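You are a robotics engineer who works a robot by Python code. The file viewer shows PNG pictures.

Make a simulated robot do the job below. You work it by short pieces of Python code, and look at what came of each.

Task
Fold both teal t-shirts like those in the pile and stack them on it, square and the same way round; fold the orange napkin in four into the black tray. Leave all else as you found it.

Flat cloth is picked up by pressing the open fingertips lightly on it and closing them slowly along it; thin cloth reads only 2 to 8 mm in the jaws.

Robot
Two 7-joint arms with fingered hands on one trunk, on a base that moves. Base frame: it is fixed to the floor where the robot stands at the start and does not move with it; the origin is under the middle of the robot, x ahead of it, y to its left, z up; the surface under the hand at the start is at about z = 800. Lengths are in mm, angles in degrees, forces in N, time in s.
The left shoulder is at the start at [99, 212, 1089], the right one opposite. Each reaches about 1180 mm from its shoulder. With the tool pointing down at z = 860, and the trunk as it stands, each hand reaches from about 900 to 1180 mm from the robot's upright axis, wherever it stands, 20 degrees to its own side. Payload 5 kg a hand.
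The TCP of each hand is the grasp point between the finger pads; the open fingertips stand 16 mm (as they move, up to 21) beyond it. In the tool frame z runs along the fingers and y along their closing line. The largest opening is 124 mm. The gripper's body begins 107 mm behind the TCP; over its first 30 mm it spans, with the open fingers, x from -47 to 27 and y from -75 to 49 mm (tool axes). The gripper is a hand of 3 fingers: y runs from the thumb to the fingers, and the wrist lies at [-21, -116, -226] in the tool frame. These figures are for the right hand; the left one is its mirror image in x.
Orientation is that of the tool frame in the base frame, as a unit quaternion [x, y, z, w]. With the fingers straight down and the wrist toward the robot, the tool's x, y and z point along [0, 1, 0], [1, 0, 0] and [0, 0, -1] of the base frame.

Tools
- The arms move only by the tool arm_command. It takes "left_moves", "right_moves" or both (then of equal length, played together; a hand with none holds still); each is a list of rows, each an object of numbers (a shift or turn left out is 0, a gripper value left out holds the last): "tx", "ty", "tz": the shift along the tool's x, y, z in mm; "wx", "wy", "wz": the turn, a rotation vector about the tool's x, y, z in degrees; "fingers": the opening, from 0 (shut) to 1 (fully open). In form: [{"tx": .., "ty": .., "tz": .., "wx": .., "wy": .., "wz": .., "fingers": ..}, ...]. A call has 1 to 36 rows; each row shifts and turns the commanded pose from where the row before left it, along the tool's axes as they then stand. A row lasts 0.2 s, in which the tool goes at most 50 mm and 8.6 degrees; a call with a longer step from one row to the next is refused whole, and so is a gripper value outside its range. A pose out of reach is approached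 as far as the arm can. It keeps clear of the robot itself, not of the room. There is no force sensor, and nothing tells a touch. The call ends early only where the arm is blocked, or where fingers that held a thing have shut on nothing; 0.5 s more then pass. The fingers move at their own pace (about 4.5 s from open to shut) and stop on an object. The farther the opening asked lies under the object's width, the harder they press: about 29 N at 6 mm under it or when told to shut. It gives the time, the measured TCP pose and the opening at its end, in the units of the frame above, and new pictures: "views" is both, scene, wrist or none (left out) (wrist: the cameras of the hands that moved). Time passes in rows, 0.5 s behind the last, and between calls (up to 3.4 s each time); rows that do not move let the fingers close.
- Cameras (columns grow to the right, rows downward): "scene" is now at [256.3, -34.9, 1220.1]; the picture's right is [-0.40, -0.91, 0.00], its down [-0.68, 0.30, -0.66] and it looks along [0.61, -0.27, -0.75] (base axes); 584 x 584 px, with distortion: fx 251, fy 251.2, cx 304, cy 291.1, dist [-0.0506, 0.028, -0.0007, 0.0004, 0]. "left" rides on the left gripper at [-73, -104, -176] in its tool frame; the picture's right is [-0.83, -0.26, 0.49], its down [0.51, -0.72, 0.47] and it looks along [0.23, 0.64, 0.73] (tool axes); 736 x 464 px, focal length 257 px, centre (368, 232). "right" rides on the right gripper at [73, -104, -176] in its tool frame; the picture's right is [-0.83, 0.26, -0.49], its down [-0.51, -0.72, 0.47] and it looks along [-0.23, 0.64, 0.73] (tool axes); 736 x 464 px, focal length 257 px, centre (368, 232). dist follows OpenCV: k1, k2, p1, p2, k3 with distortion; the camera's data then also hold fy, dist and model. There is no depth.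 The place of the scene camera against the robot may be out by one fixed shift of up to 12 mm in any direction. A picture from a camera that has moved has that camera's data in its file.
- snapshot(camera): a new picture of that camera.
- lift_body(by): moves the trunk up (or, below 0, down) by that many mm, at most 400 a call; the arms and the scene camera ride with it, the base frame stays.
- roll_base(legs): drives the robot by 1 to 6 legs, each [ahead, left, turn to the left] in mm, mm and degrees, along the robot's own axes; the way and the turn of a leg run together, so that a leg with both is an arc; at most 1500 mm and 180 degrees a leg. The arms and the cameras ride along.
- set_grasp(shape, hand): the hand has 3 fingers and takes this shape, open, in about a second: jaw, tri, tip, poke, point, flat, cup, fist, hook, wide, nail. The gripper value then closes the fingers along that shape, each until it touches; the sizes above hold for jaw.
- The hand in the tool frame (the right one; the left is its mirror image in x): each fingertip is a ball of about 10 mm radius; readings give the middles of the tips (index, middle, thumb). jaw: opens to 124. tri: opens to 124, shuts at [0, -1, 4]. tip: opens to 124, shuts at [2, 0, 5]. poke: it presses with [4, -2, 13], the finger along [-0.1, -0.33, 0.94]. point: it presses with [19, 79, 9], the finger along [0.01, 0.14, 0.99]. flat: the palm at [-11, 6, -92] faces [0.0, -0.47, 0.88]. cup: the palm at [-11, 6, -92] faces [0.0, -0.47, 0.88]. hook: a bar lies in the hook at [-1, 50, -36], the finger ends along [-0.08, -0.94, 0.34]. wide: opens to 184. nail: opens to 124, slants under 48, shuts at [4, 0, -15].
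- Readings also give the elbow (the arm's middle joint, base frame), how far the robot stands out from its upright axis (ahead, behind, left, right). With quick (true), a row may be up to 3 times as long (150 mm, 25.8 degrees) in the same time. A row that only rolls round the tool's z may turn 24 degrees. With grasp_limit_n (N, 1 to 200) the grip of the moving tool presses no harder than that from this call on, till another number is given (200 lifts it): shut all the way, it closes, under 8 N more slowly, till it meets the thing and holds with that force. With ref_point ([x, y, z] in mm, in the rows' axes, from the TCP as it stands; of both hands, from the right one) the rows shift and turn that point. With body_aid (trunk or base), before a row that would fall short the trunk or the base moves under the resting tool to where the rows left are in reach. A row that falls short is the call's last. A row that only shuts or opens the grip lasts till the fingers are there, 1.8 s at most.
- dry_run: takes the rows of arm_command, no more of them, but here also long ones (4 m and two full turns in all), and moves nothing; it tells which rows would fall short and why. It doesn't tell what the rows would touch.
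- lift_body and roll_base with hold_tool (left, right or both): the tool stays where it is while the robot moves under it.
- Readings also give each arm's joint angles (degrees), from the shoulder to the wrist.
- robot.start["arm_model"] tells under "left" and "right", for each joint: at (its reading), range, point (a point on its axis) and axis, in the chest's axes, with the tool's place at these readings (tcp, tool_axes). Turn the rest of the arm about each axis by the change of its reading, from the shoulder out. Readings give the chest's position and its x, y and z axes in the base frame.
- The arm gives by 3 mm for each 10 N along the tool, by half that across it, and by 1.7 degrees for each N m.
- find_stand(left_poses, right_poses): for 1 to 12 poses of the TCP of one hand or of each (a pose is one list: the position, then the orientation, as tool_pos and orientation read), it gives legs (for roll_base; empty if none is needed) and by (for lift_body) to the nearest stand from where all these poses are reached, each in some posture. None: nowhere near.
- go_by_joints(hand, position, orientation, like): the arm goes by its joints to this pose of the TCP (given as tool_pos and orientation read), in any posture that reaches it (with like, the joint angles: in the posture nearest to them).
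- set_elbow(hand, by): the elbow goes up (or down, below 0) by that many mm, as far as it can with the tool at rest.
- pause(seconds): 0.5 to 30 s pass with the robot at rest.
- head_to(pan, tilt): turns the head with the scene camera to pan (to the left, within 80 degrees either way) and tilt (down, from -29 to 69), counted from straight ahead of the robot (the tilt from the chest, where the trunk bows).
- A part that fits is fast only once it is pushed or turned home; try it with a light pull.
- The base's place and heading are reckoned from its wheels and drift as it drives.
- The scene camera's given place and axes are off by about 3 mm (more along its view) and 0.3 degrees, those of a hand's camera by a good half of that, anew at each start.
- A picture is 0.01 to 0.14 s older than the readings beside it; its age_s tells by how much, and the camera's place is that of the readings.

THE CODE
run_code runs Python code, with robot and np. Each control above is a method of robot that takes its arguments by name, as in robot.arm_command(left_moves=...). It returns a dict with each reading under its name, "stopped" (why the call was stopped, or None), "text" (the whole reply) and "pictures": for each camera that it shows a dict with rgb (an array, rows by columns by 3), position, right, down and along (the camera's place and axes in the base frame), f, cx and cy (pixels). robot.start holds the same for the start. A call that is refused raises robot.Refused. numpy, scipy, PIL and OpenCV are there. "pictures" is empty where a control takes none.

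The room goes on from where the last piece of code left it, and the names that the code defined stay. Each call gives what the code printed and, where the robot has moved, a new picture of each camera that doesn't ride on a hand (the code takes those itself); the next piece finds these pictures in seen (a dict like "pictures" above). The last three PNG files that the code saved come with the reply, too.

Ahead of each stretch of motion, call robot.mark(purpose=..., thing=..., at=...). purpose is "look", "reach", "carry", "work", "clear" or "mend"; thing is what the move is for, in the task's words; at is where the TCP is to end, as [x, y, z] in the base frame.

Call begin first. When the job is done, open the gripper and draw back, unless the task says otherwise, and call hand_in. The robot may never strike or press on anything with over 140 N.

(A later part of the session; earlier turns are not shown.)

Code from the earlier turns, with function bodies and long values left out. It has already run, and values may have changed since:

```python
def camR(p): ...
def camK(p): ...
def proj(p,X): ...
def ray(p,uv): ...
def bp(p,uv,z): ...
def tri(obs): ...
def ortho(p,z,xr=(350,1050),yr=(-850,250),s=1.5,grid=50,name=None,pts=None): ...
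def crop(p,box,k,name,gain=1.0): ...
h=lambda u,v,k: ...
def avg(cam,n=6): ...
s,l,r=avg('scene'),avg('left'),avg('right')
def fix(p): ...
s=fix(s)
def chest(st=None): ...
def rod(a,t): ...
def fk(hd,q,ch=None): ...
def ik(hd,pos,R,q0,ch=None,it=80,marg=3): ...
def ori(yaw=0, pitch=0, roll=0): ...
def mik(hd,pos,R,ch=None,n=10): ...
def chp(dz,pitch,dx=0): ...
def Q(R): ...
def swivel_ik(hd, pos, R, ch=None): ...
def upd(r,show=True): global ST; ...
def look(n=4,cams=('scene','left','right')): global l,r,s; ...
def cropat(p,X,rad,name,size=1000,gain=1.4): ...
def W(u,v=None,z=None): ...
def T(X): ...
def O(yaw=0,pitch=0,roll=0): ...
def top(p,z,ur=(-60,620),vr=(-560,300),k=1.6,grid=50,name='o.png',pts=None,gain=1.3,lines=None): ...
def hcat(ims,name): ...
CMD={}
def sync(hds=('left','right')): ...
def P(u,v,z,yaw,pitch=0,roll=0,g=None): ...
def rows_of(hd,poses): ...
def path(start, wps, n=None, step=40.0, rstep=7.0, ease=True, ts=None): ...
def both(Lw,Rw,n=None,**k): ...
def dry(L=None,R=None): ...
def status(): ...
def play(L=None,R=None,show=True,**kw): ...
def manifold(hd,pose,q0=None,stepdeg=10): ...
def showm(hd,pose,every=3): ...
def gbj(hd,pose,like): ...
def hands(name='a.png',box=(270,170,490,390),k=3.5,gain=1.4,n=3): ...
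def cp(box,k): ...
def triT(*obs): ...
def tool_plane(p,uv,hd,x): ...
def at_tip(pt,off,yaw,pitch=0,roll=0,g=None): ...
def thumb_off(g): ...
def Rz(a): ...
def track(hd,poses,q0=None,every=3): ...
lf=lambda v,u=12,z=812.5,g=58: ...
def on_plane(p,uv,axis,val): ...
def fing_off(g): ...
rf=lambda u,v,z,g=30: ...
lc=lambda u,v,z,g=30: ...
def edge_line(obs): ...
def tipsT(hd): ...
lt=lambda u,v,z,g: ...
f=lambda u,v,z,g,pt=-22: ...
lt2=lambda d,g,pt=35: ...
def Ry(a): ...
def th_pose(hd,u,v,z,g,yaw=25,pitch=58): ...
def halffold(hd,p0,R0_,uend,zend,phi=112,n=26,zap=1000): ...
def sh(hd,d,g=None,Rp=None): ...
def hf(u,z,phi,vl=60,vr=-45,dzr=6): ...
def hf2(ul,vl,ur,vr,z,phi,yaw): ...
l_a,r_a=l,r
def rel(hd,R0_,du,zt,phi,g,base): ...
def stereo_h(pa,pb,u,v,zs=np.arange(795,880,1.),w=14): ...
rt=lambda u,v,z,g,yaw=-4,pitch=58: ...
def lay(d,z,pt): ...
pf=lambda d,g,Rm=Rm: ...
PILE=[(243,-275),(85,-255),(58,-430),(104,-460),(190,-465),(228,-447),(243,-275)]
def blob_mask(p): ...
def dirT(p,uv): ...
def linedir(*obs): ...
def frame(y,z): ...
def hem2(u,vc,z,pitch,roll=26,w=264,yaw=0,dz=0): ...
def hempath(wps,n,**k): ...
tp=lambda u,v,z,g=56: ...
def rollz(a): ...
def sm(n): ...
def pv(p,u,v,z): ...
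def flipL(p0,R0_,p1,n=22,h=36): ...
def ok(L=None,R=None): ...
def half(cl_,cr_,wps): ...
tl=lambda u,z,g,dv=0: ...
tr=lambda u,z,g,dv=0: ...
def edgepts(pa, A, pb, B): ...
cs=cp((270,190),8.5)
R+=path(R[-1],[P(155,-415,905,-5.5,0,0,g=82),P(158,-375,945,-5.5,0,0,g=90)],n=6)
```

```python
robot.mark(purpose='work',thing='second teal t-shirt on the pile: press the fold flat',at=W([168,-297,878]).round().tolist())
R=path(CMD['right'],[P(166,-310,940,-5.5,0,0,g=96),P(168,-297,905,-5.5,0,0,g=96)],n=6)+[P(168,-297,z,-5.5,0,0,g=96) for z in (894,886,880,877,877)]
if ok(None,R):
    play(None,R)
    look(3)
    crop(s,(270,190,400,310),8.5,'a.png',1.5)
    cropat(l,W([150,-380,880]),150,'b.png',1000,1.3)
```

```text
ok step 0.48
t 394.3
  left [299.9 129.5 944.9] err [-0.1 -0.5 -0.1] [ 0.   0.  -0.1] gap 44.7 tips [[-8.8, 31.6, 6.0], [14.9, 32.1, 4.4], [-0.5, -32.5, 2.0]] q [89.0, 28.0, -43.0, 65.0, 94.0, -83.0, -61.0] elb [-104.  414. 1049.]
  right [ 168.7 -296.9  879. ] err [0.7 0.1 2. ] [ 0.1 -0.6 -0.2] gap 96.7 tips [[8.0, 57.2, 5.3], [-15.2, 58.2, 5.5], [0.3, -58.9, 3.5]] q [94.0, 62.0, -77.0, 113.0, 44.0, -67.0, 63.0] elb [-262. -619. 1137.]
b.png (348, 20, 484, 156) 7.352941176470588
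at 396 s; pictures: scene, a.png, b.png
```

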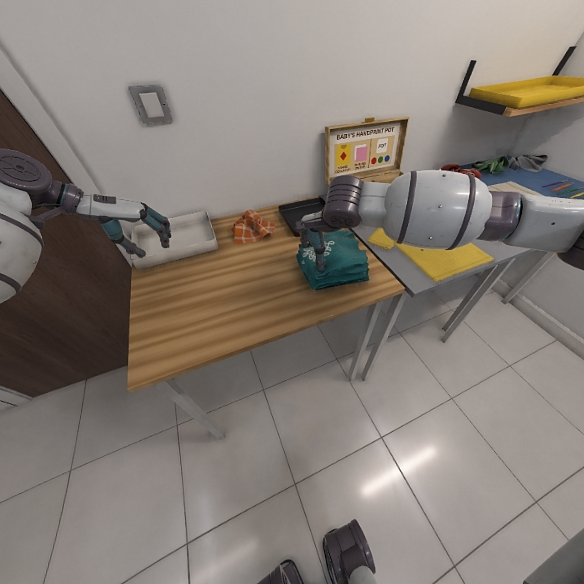

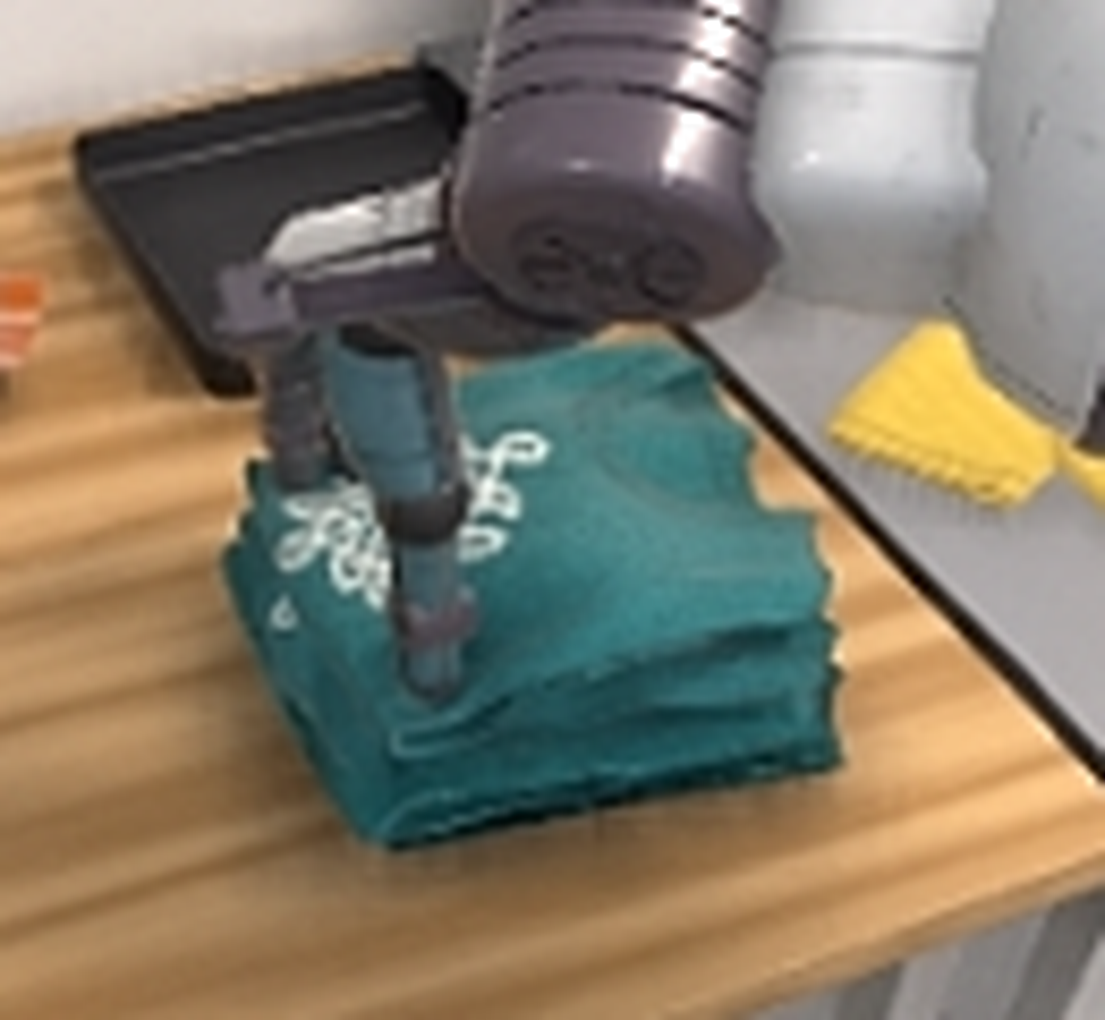

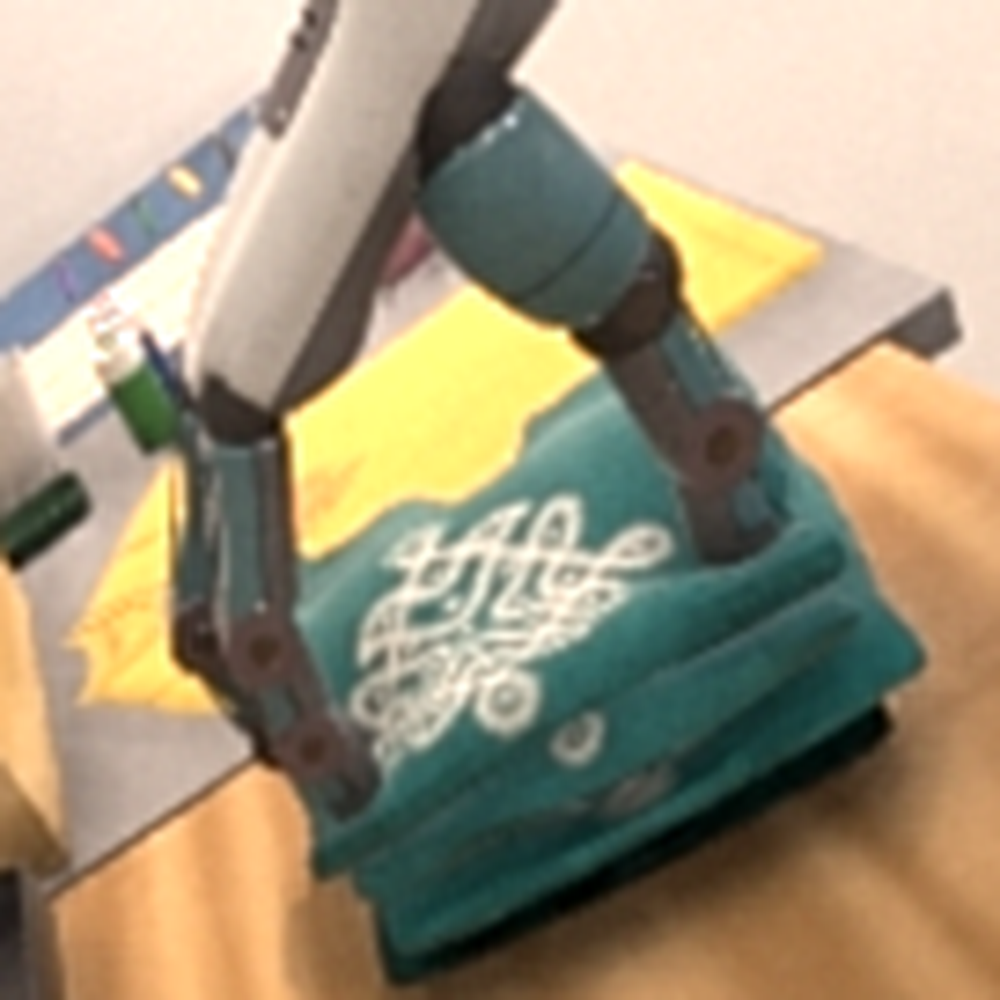

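```python
look(6,('scene','left'))
cropat(s,W([480,-185,815]),120,'a.png',900,1.5)
top(r_a,805,ur=(370,610),vr=(-330,-50),k=3.8,name='b.png',gain=1.6)
cropat(l,W([480,-185,815]),130,'c.png',900,1.2)
print(T(r_a['position']))
```

```text
a.png (217, 191, 287, 261) 12.857142857142858
c.png (249, 160, 385, 296) 6.617647058823529
[ 328.89388798  -90.51027813 1043.4       ]
at 401 s; pictures: a.png, b.png, c.png
```

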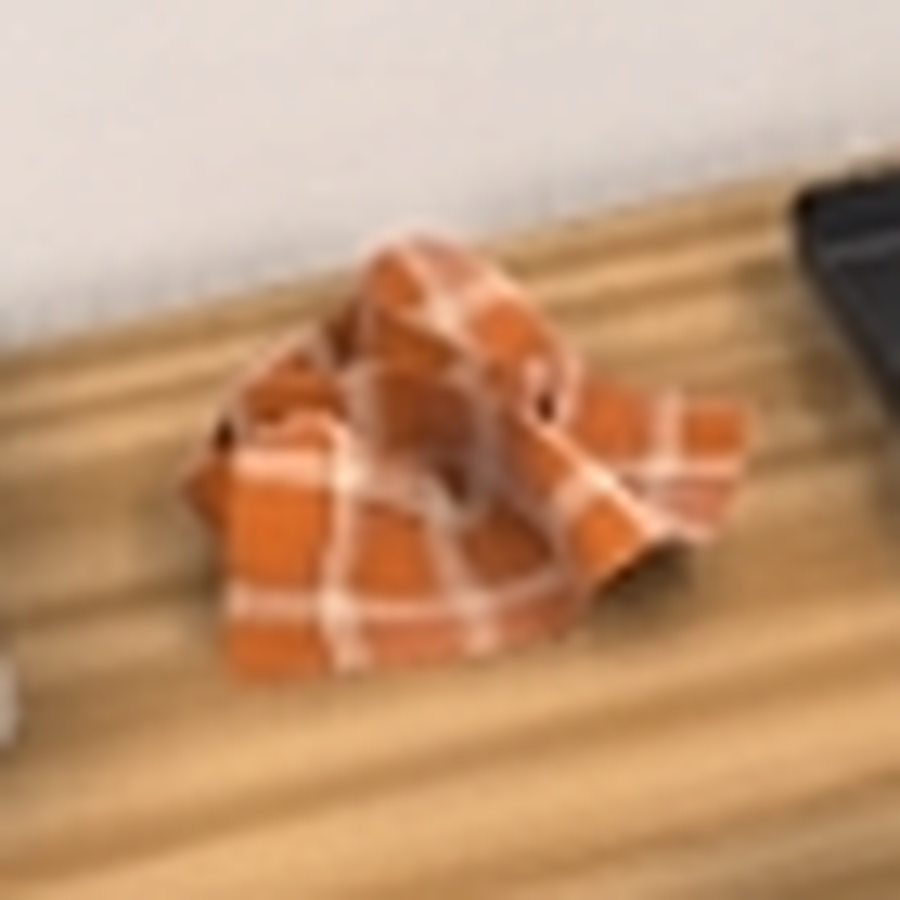

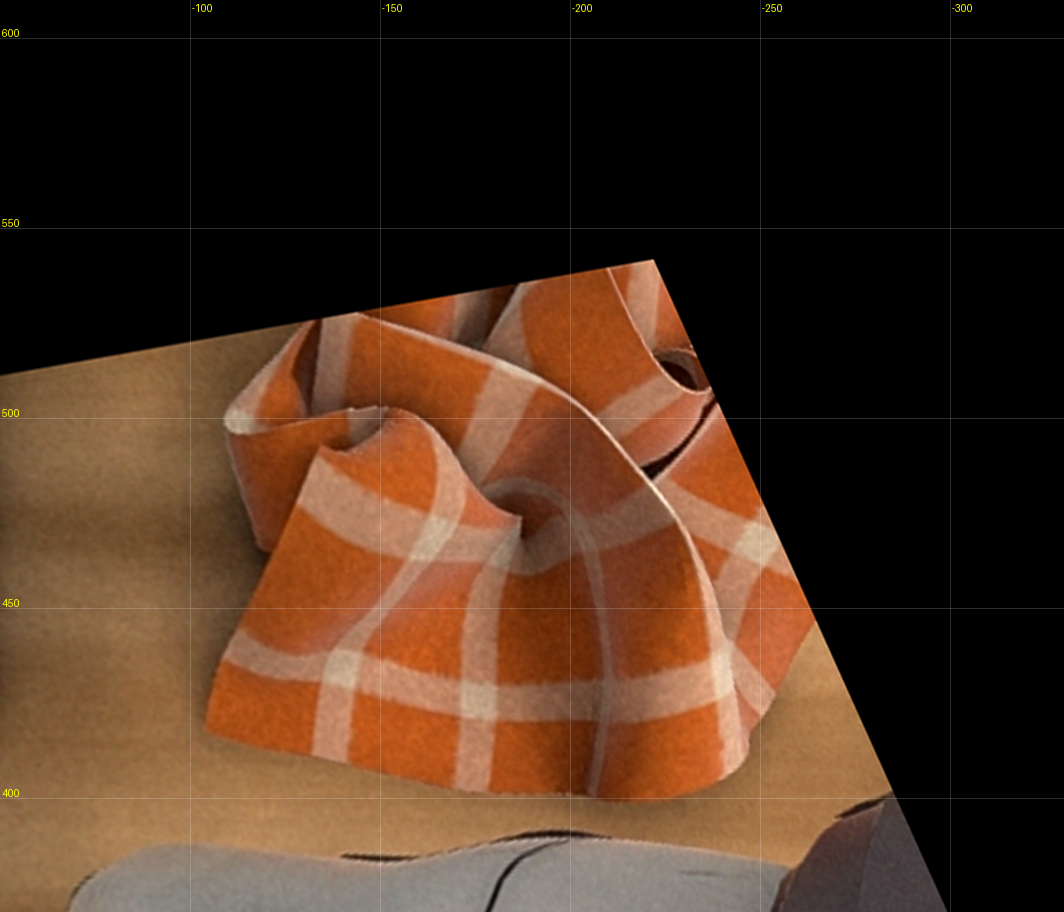

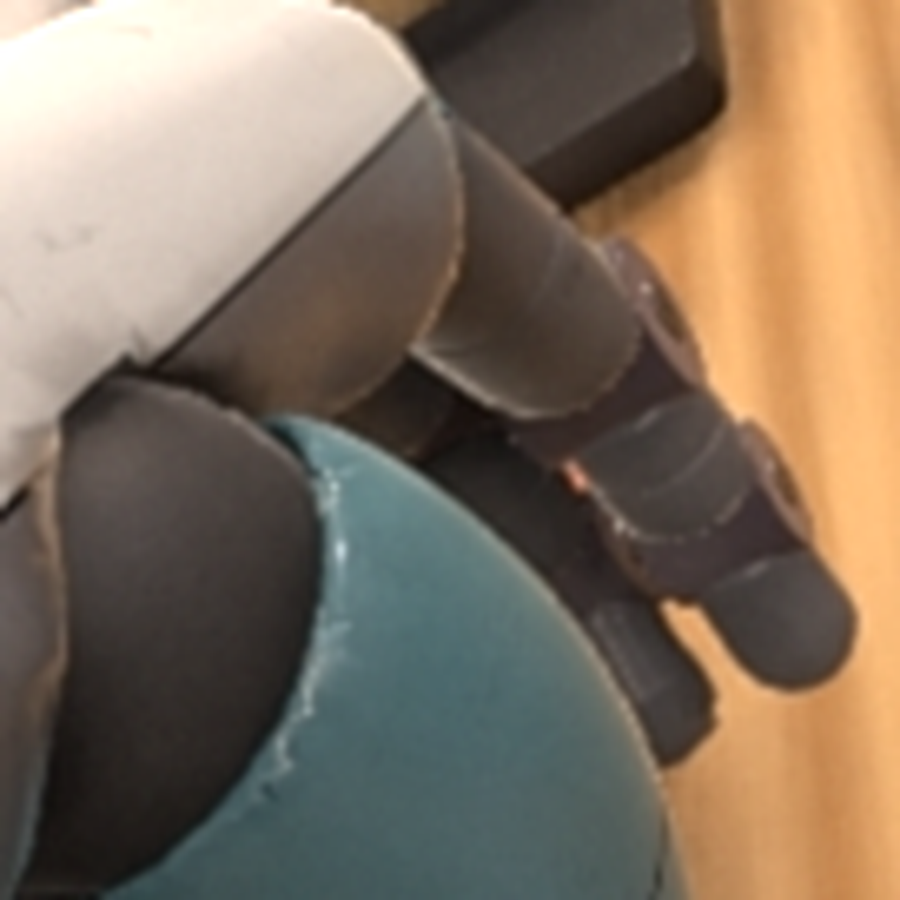

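```python
CMD['right']=(CMD['right'][0],CMD['right'][1],96)
R=path(CMD['right'],[P(168,-297,915,-5.5,0,0,g=96),P(260,-290,950,8,0,0,g=96),P(425,-262,895,30,5,0,g=96)],n=15)
L=[CMD['left']]*2+path(CMD['left'],[P(370,10,925,-45,6,0,g=45),P(410,-100,880,-12,5,0,g=45)],n=13)
R=[(p,Rm,96) for p,Rm,g in R]
robot.mark(purpose='reach',thing='two corners of the orange napkin',at=W([440,-118,816]).round().tolist())
if ok(L,R):
    play(L,R)
    look(4)
    crop(s,(210,170,400,310),5.8,'a.png',1.5)
    top(l,803,ur=(370,610),vr=(-330,-50),k=3.8,name='b.png',gain=1.3)
    top(r,803,ur=(370,610),vr=(-330,-50),k=3.8,name='c.png',gain=1.6)
```

```text
ok step 0.73
t 404.7
  left [ 410.2 -100.4  880.3] err [ 0.2 -0.4  0.3] [-0.1  0.1 -0.1] gap 44.7 tips [[-8.8, 31.6, 6.0], [14.9, 32.1, 4.4], [-0.5, -32.5, 2.0]] q [92.0, 6.0, -57.0, 59.0, 30.0, -64.0, 34.0] elb [ -58.  227. 1043.]
  right [ 424.9 -262.5  894.7] err [-0.1 -0.5 -0.3] [ 0.1 -0.1 -0. ] gap 98.3 tips [[9.6, 57.2, 4.7], [-15.2, 58.2, 5.5], [0.3, -58.9, 3.5]] q [100.0, 36.0, -71.0, 59.0, 82.0, -48.0, -13.0] elb [-108. -470. 1121.]
at 405 s; pictures: scene, a.png, b.png, c.png
```

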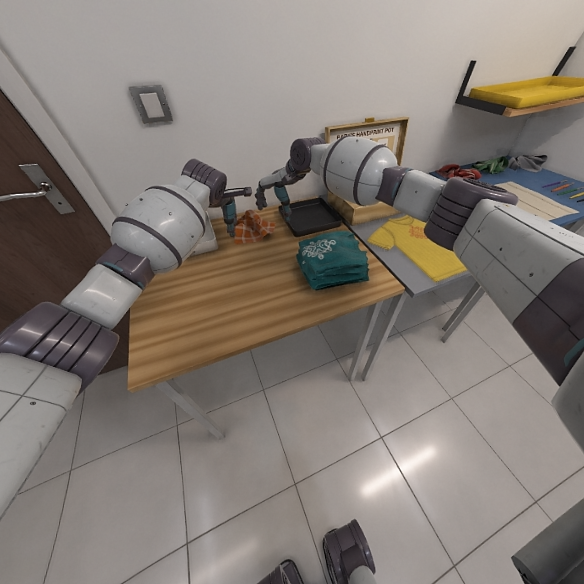

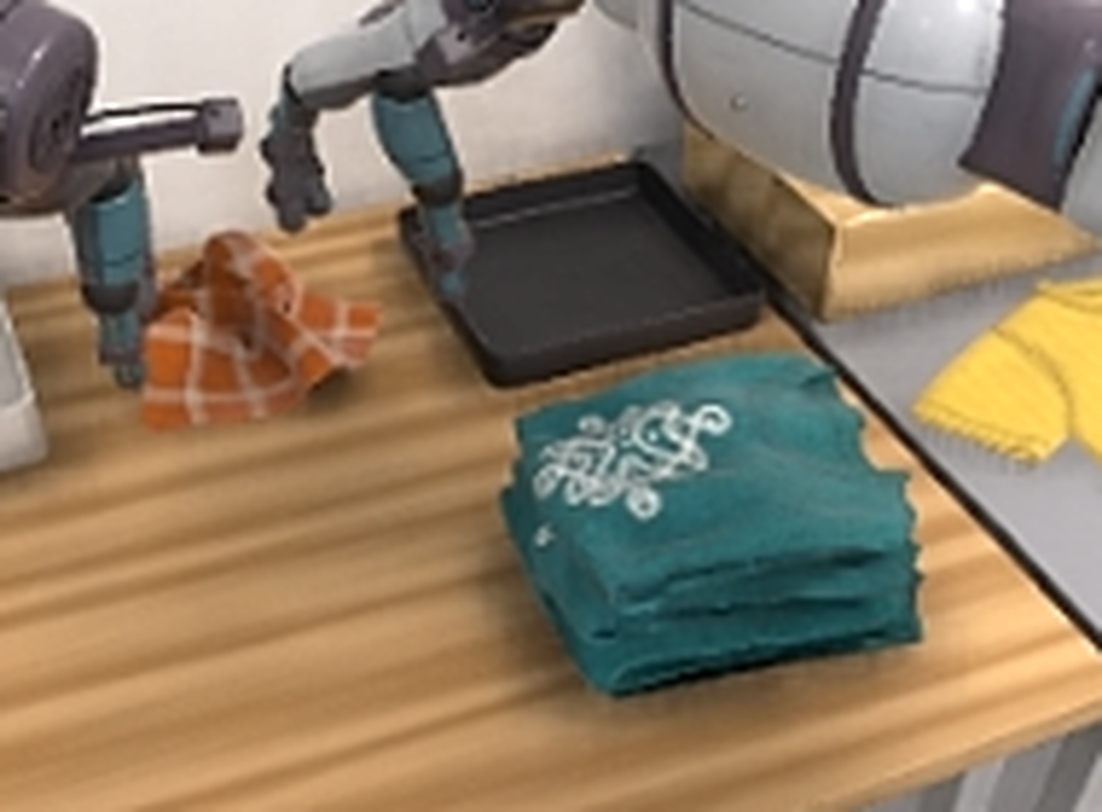

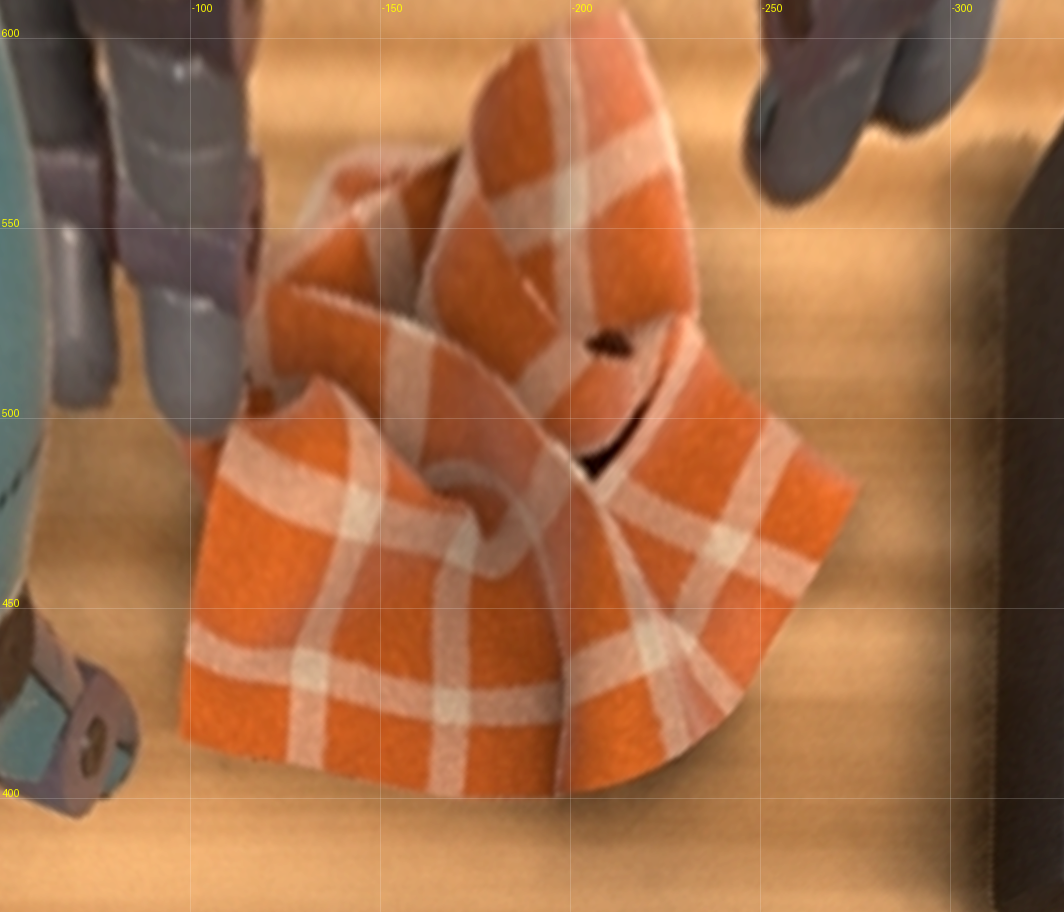

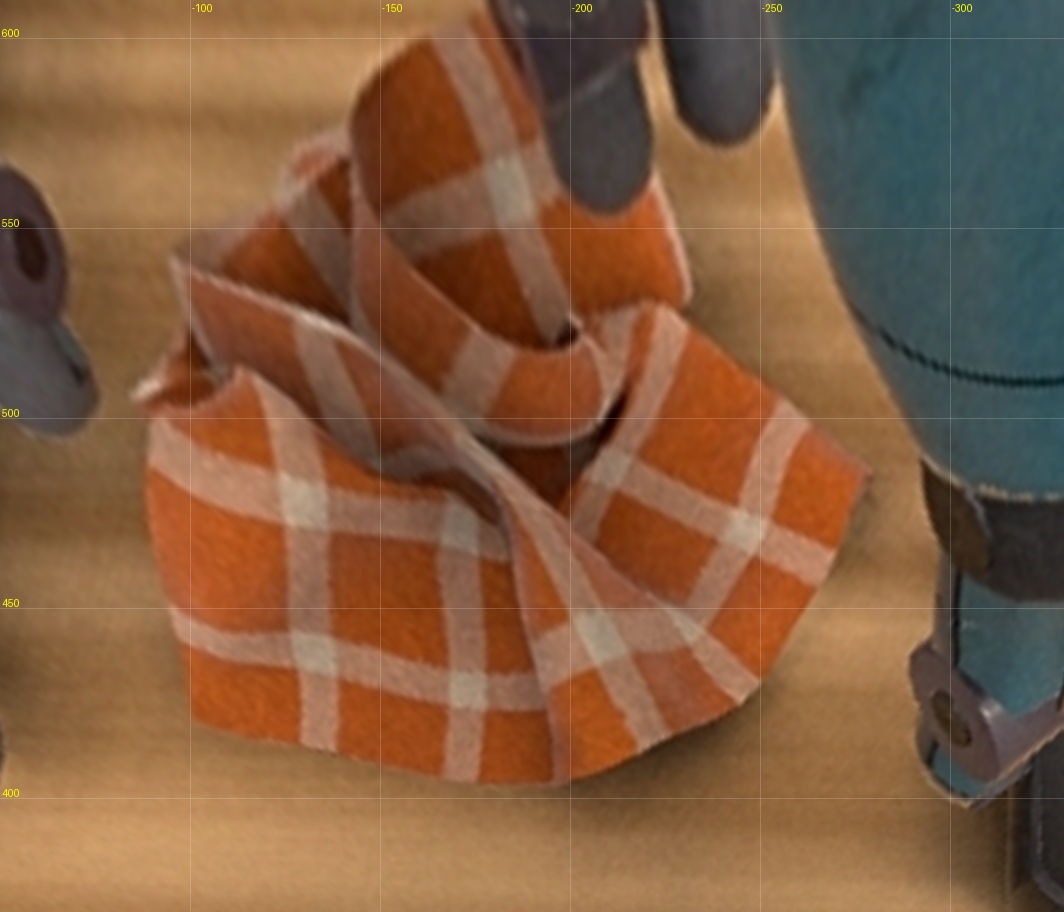

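```python
def th(u,v,z,yaw,pitch=28,g=12): return at_tip([u,v,z],[0,-(g/2+11),4],yaw,pitch,g=g)
A=(447,-127);B=(485,-239)
L=path(CMD['left'],[th(*A,845,-14),th(*A,818,-14)],n=10)+[th(*A,812,-14),th(*A,809,-14)]
R=path(CMD['right'],[th(B[0]-8,B[1]-8,850,35),th(*B,821,35)],n=10)+[th(*B,815,35),th(*B,812,35)]
print(CMD['left'][2],CMD['right'][2])
if ok(L,R):
    play(L[:5],R[:5],show=False)
    play([L[4]]*0+L[5:],R[5:]) if np.linalg.norm(CMD['right'][0]-R[4][0])<1 else None
    look(4)
    crop(s,(200,170,330,270),8,'a.png',1.5)
    crop(l,(260,170,560,420),3.6,'b.png',1.3)
    crop(r,(176,170,476,420),3.6,'c.png',1.6)
```

```text
45 96
ok step 0.39
t 408.2
  left [ 458.8 -130.5  822.5] err [-1.  -0.3  2. ] [-0.1 -0.   0.1] gap 11.9 tips [[-7.7, 15.2, 5.3], [15.3, 15.7, 5.2], [1.1, -16.7, 3.2]] q [84.0, 4.0, -58.0, 55.0, 4.0, -37.0, 50.0] elb [-87. 211. 985.]
  right [ 494.8 -233.2  827.2] err [-0.9 -1.7  3.7] [-0.  -0.1 -0.2] gap 13.0 tips [[8.1, 15.4, 5.3], [-16.4, 15.8, 5.1], [0.5, -13.5, 3.0]] q [88.0, 26.0, -50.0, 40.0, 104.0, -33.0, -58.0] elb [-100. -393. 1032.]
at 408 s; pictures: scene, a.png, b.png, c.png
```

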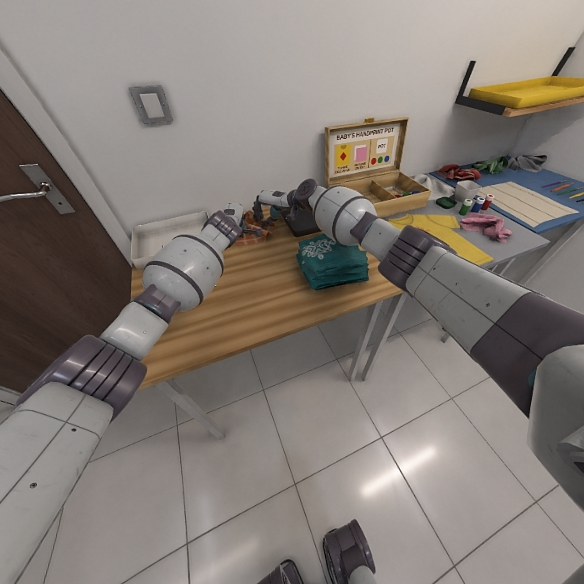

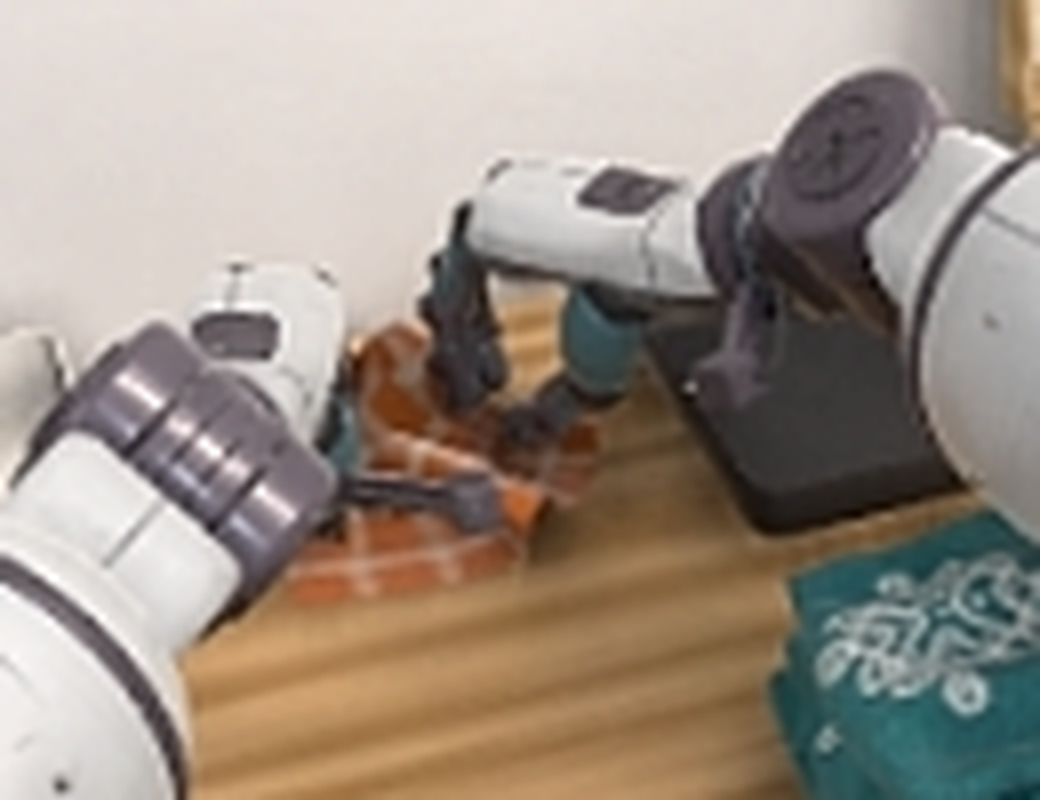

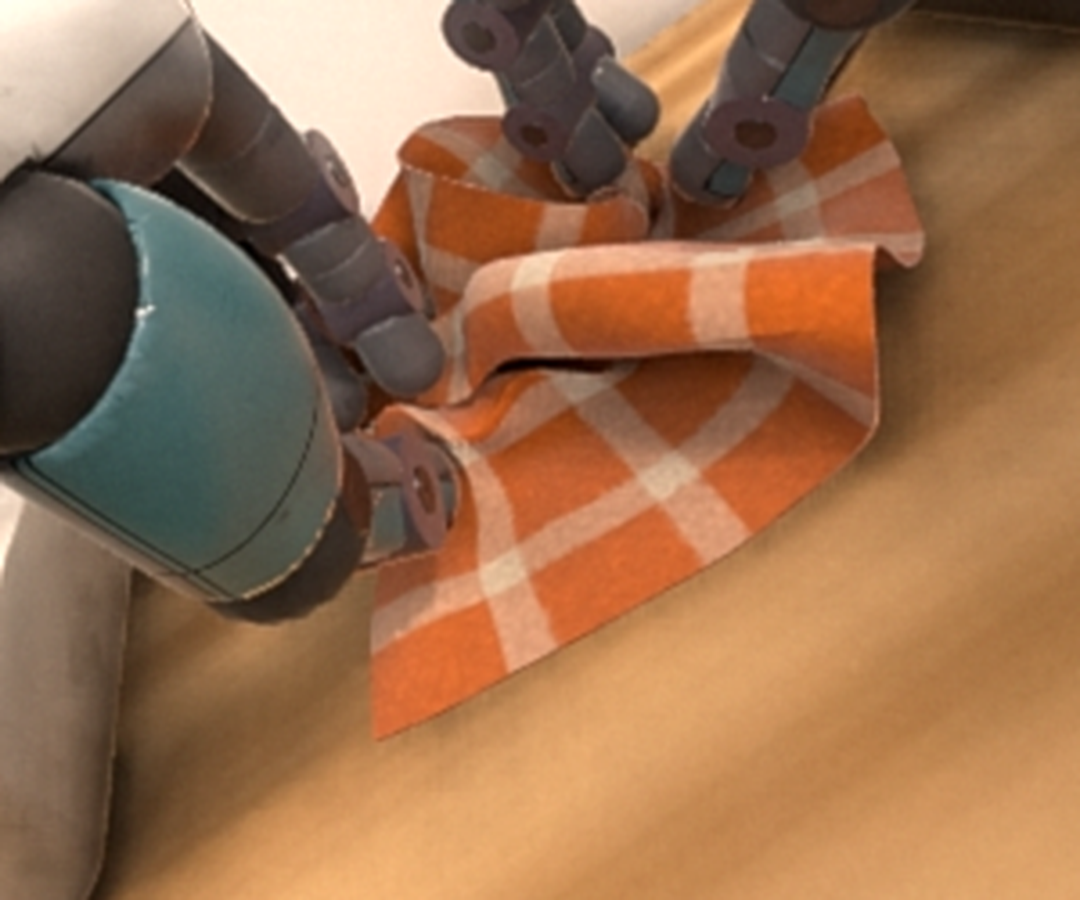

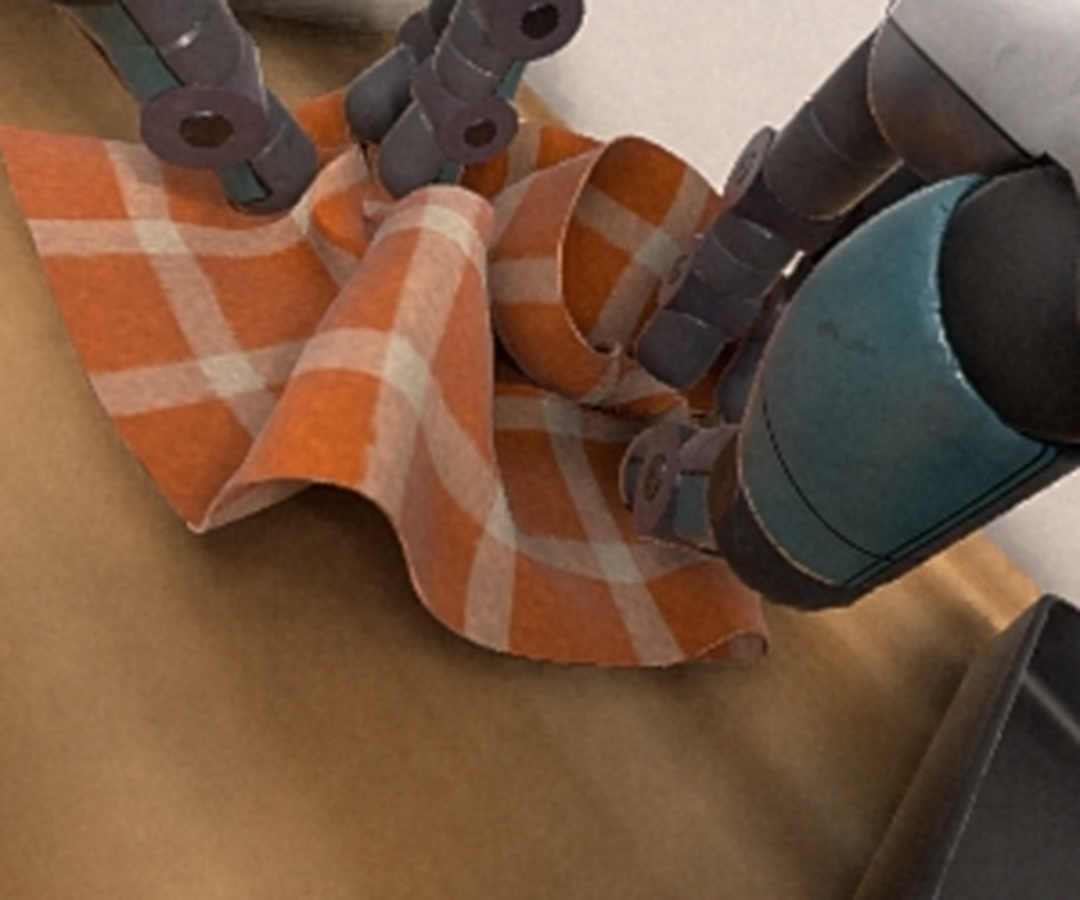

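```python
robot.mark(purpose='work',thing='orange napkin: draw it out toward the table edge',at=W([15,120,822]).round().tolist())
L=path(CMD['left'],[th(390,-105,809,-12),th(300,-45,809,-8),th(235,30,808.5,-4)],n=14)
R=path(CMD['right'],[th(410,-243,813.5,25),th(310,-215,813.5,5),th(238,-158,814,-8)],n=14)
print([int(np.linalg.norm(a[0]-b[0])) for a,b in zip(L,R)])
if ok(L,R):
    play(L,R)
    look(4)
    top(s,803,ur=(150,560),vr=(-300,150),k=2.3,name='a.png',gain=1.5)
    top(l,803,ur=(150,560),vr=(-300,150),k=2.3,name='b.png',gain=1.3)
    top(r,805,ur=(150,560),vr=(-300,150),k=2.3,name='c.png',gain=1.6)
```

```text
[111, 119, 128, 137, 145, 154, 161, 168, 174, 181, 185, 187, 188, 189]
ok step 0.45
t 411.6
  left [248.8  27.8 822.9] err [ 0.7 -1.2  2.9] [-0.3 -0.1 -0.3] gap 13.2 tips [[-7.7, 15.2, 5.3], [15.3, 15.7, 5.2], [0.0, -15.8, 2.8]] q [64.0, 28.0, -54.0, 105.0, -7.0, -63.0, 59.0] elb [-224.  411.  893.]
  right [ 251.1 -160.6  825.9] err [ 0.1 -0.8  0.4] [-0.  -0.2 -0.2] gap 10.6 tips [[8.5, 9.4, 3.0], [-16.1, 10.4, 1.4], [-0.6, -5.5, 0.5]] q [54.0, 30.0, -38.0, 107.0, -11.0, -66.0, 55.0] elb [-286. -430.  861.]
at 412 s; pictures: scene, a.png, b.png, c.png
```

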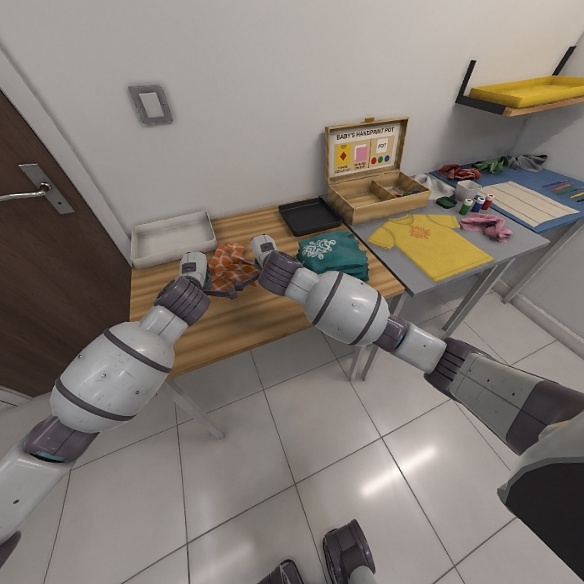

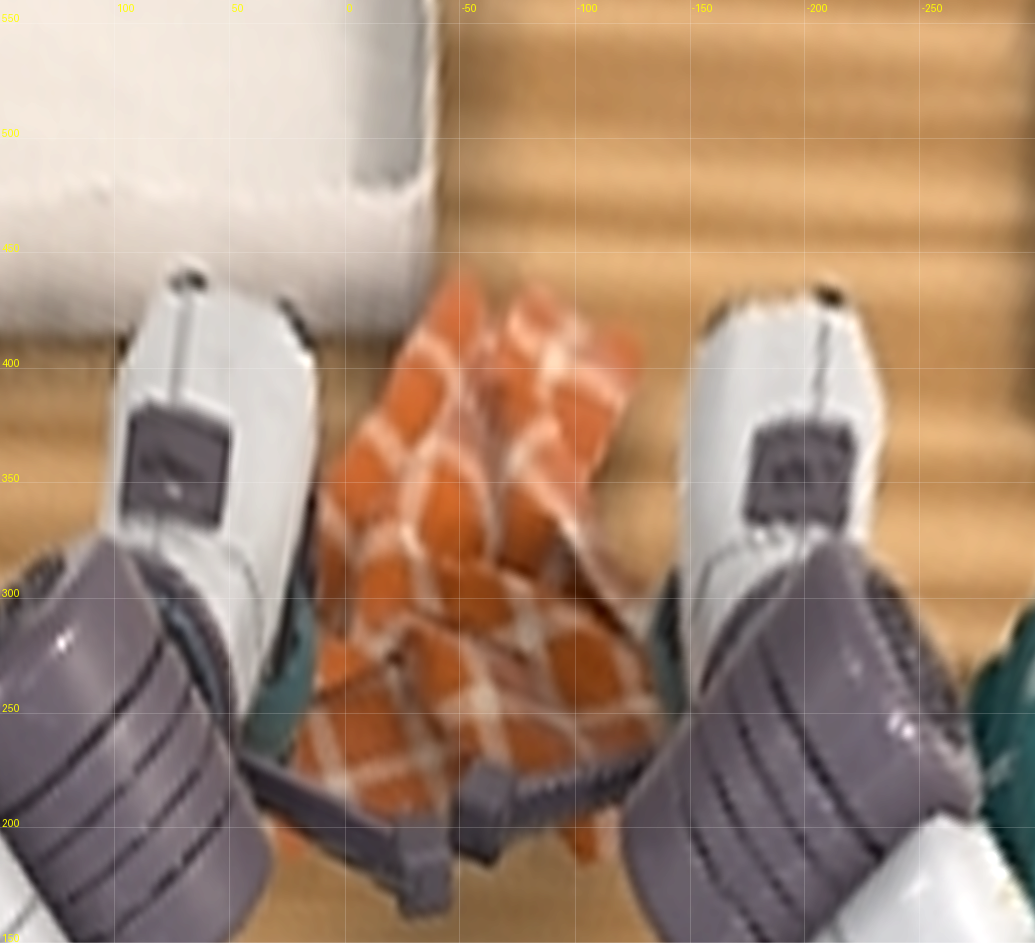

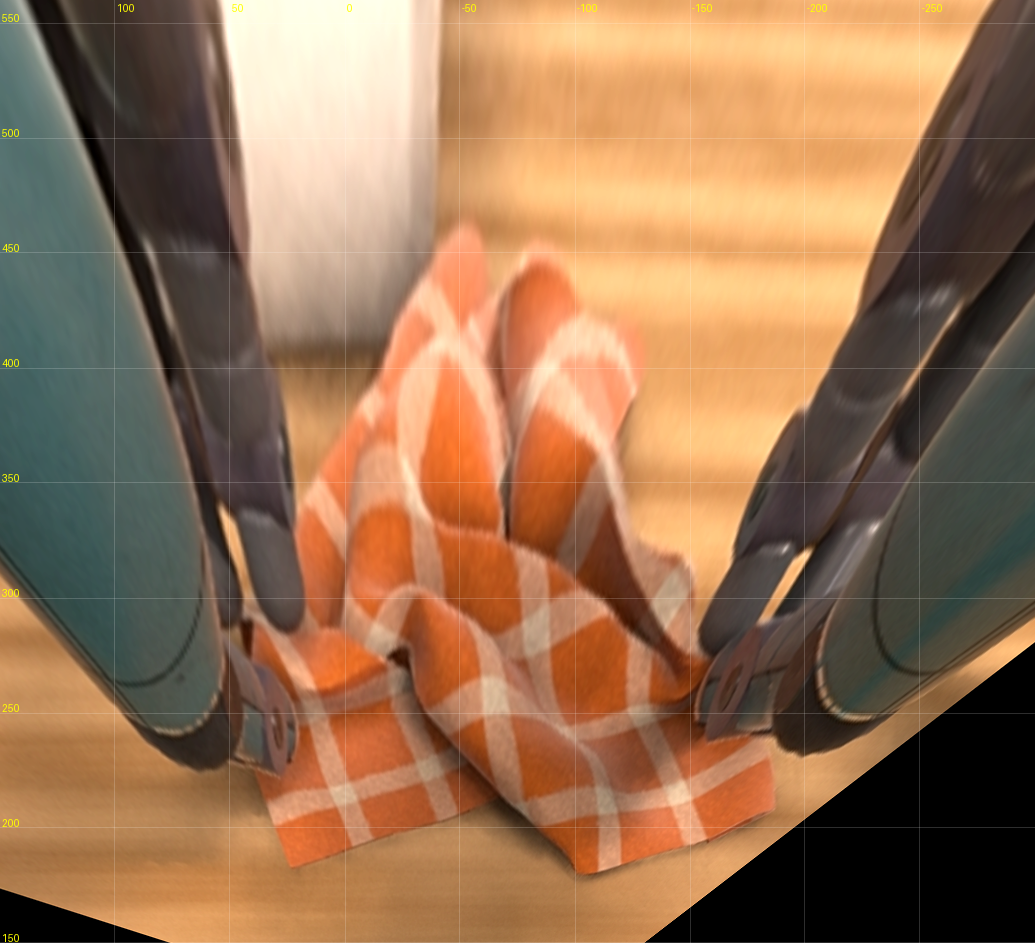

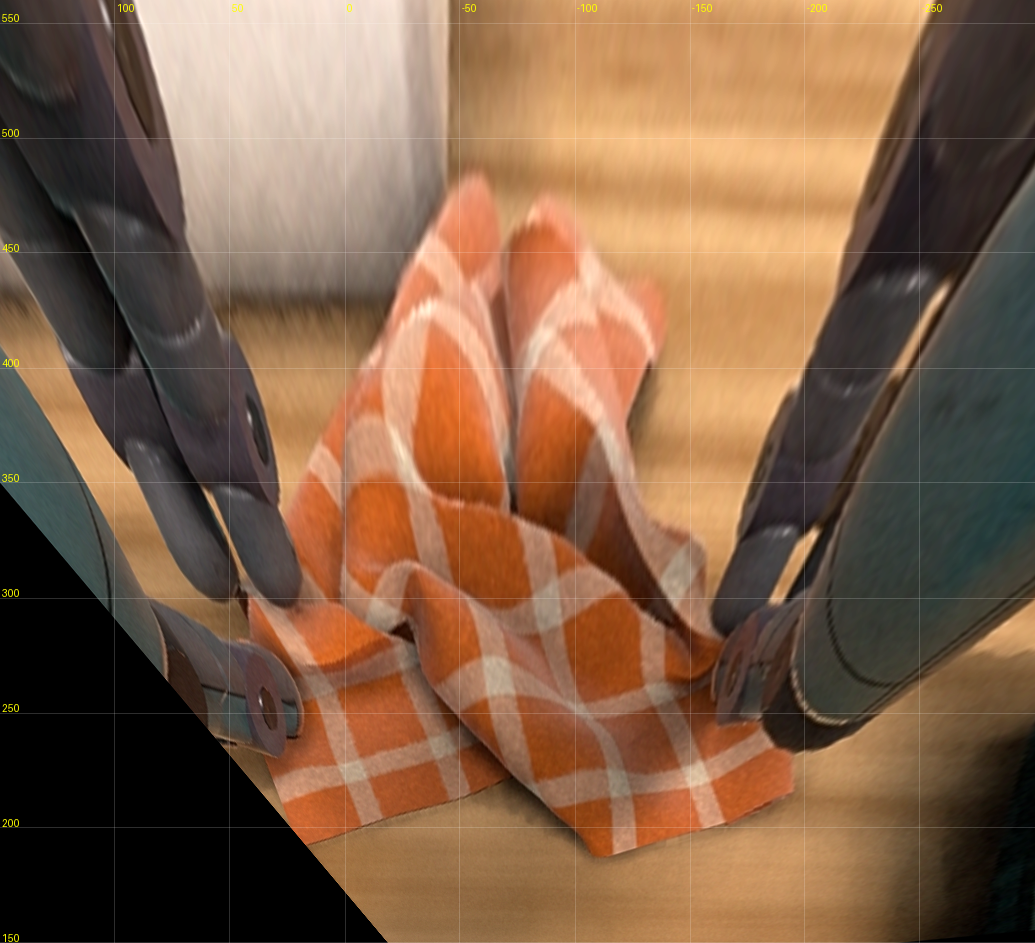

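```python
L=path(CMD['left'],[th(195,68,809,-7),th(115,112,808.5,-9,30),th(50,130,808.5,-10,32)],n=12)
R=path(CMD['right'],[th(185,-135,814,0),th(92,-97,814.5,7,30),th(25,-81,815,10,32)],n=12)
print([int(np.linalg.norm(a[0]-b[0])) for a,b in zip(L,R)])
print([int(np.linalg.norm(a[0]+a[1]@[-73,-104,-176]-b[0]-b[1]@[73,-104,-176])) for a,b in zip([CMD['left']]+L,[CMD['right']]+R)])
if ok(L,R):
    play(L,R)
    look(4)
    top(s,803,ur=(-60,350),vr=(-220,230),k=2.3,name='a.png',gain=1.5)
    top(l,800,ur=(-60,350),vr=(-220,230),k=2.3,name='b.png',gain=1.3)
    top(r,807,ur=(-60,350),vr=(-220,230),k=2.3,name='c.png',gain=1.6)
```

```text
[191, 196, 200, 203, 205, 206, 207, 207, 207, 208, 208, 208]
[37, 42, 55, 70, 82, 90, 98, 105, 112, 117, 122, 126, 128]
ok step 0.43
t 414.6
  left [ 62.6 127.2 823.9] err [ 0.5 -0.6  3. ] [-0.1 -0.1 -0.1] gap 10.8 tips [[-7.7, 15.2, 5.3], [15.3, 15.7, 5.2], [0.1, -16.3, 5.4]] q [45.0, 51.0, -50.0, 131.0, -16.0, -58.0, 68.0] elb [-379.  563.  929.]
  right [ 36.9 -78.9 827. ] err [-0.2 -0.  -0.4] [-0.1 -0.1 -0.2] gap 7.9 tips [[8.3, 10.9, 2.7], [-15.9, 12.3, 4.3], [0.1, -13.0, 3.2]] q [36.0, 39.0, -42.0, 133.0, -18.0, -61.0, 55.0] elb [-417. -492.  852.]
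at 415 s; pictures: scene, a.png, b.png, c.png
```

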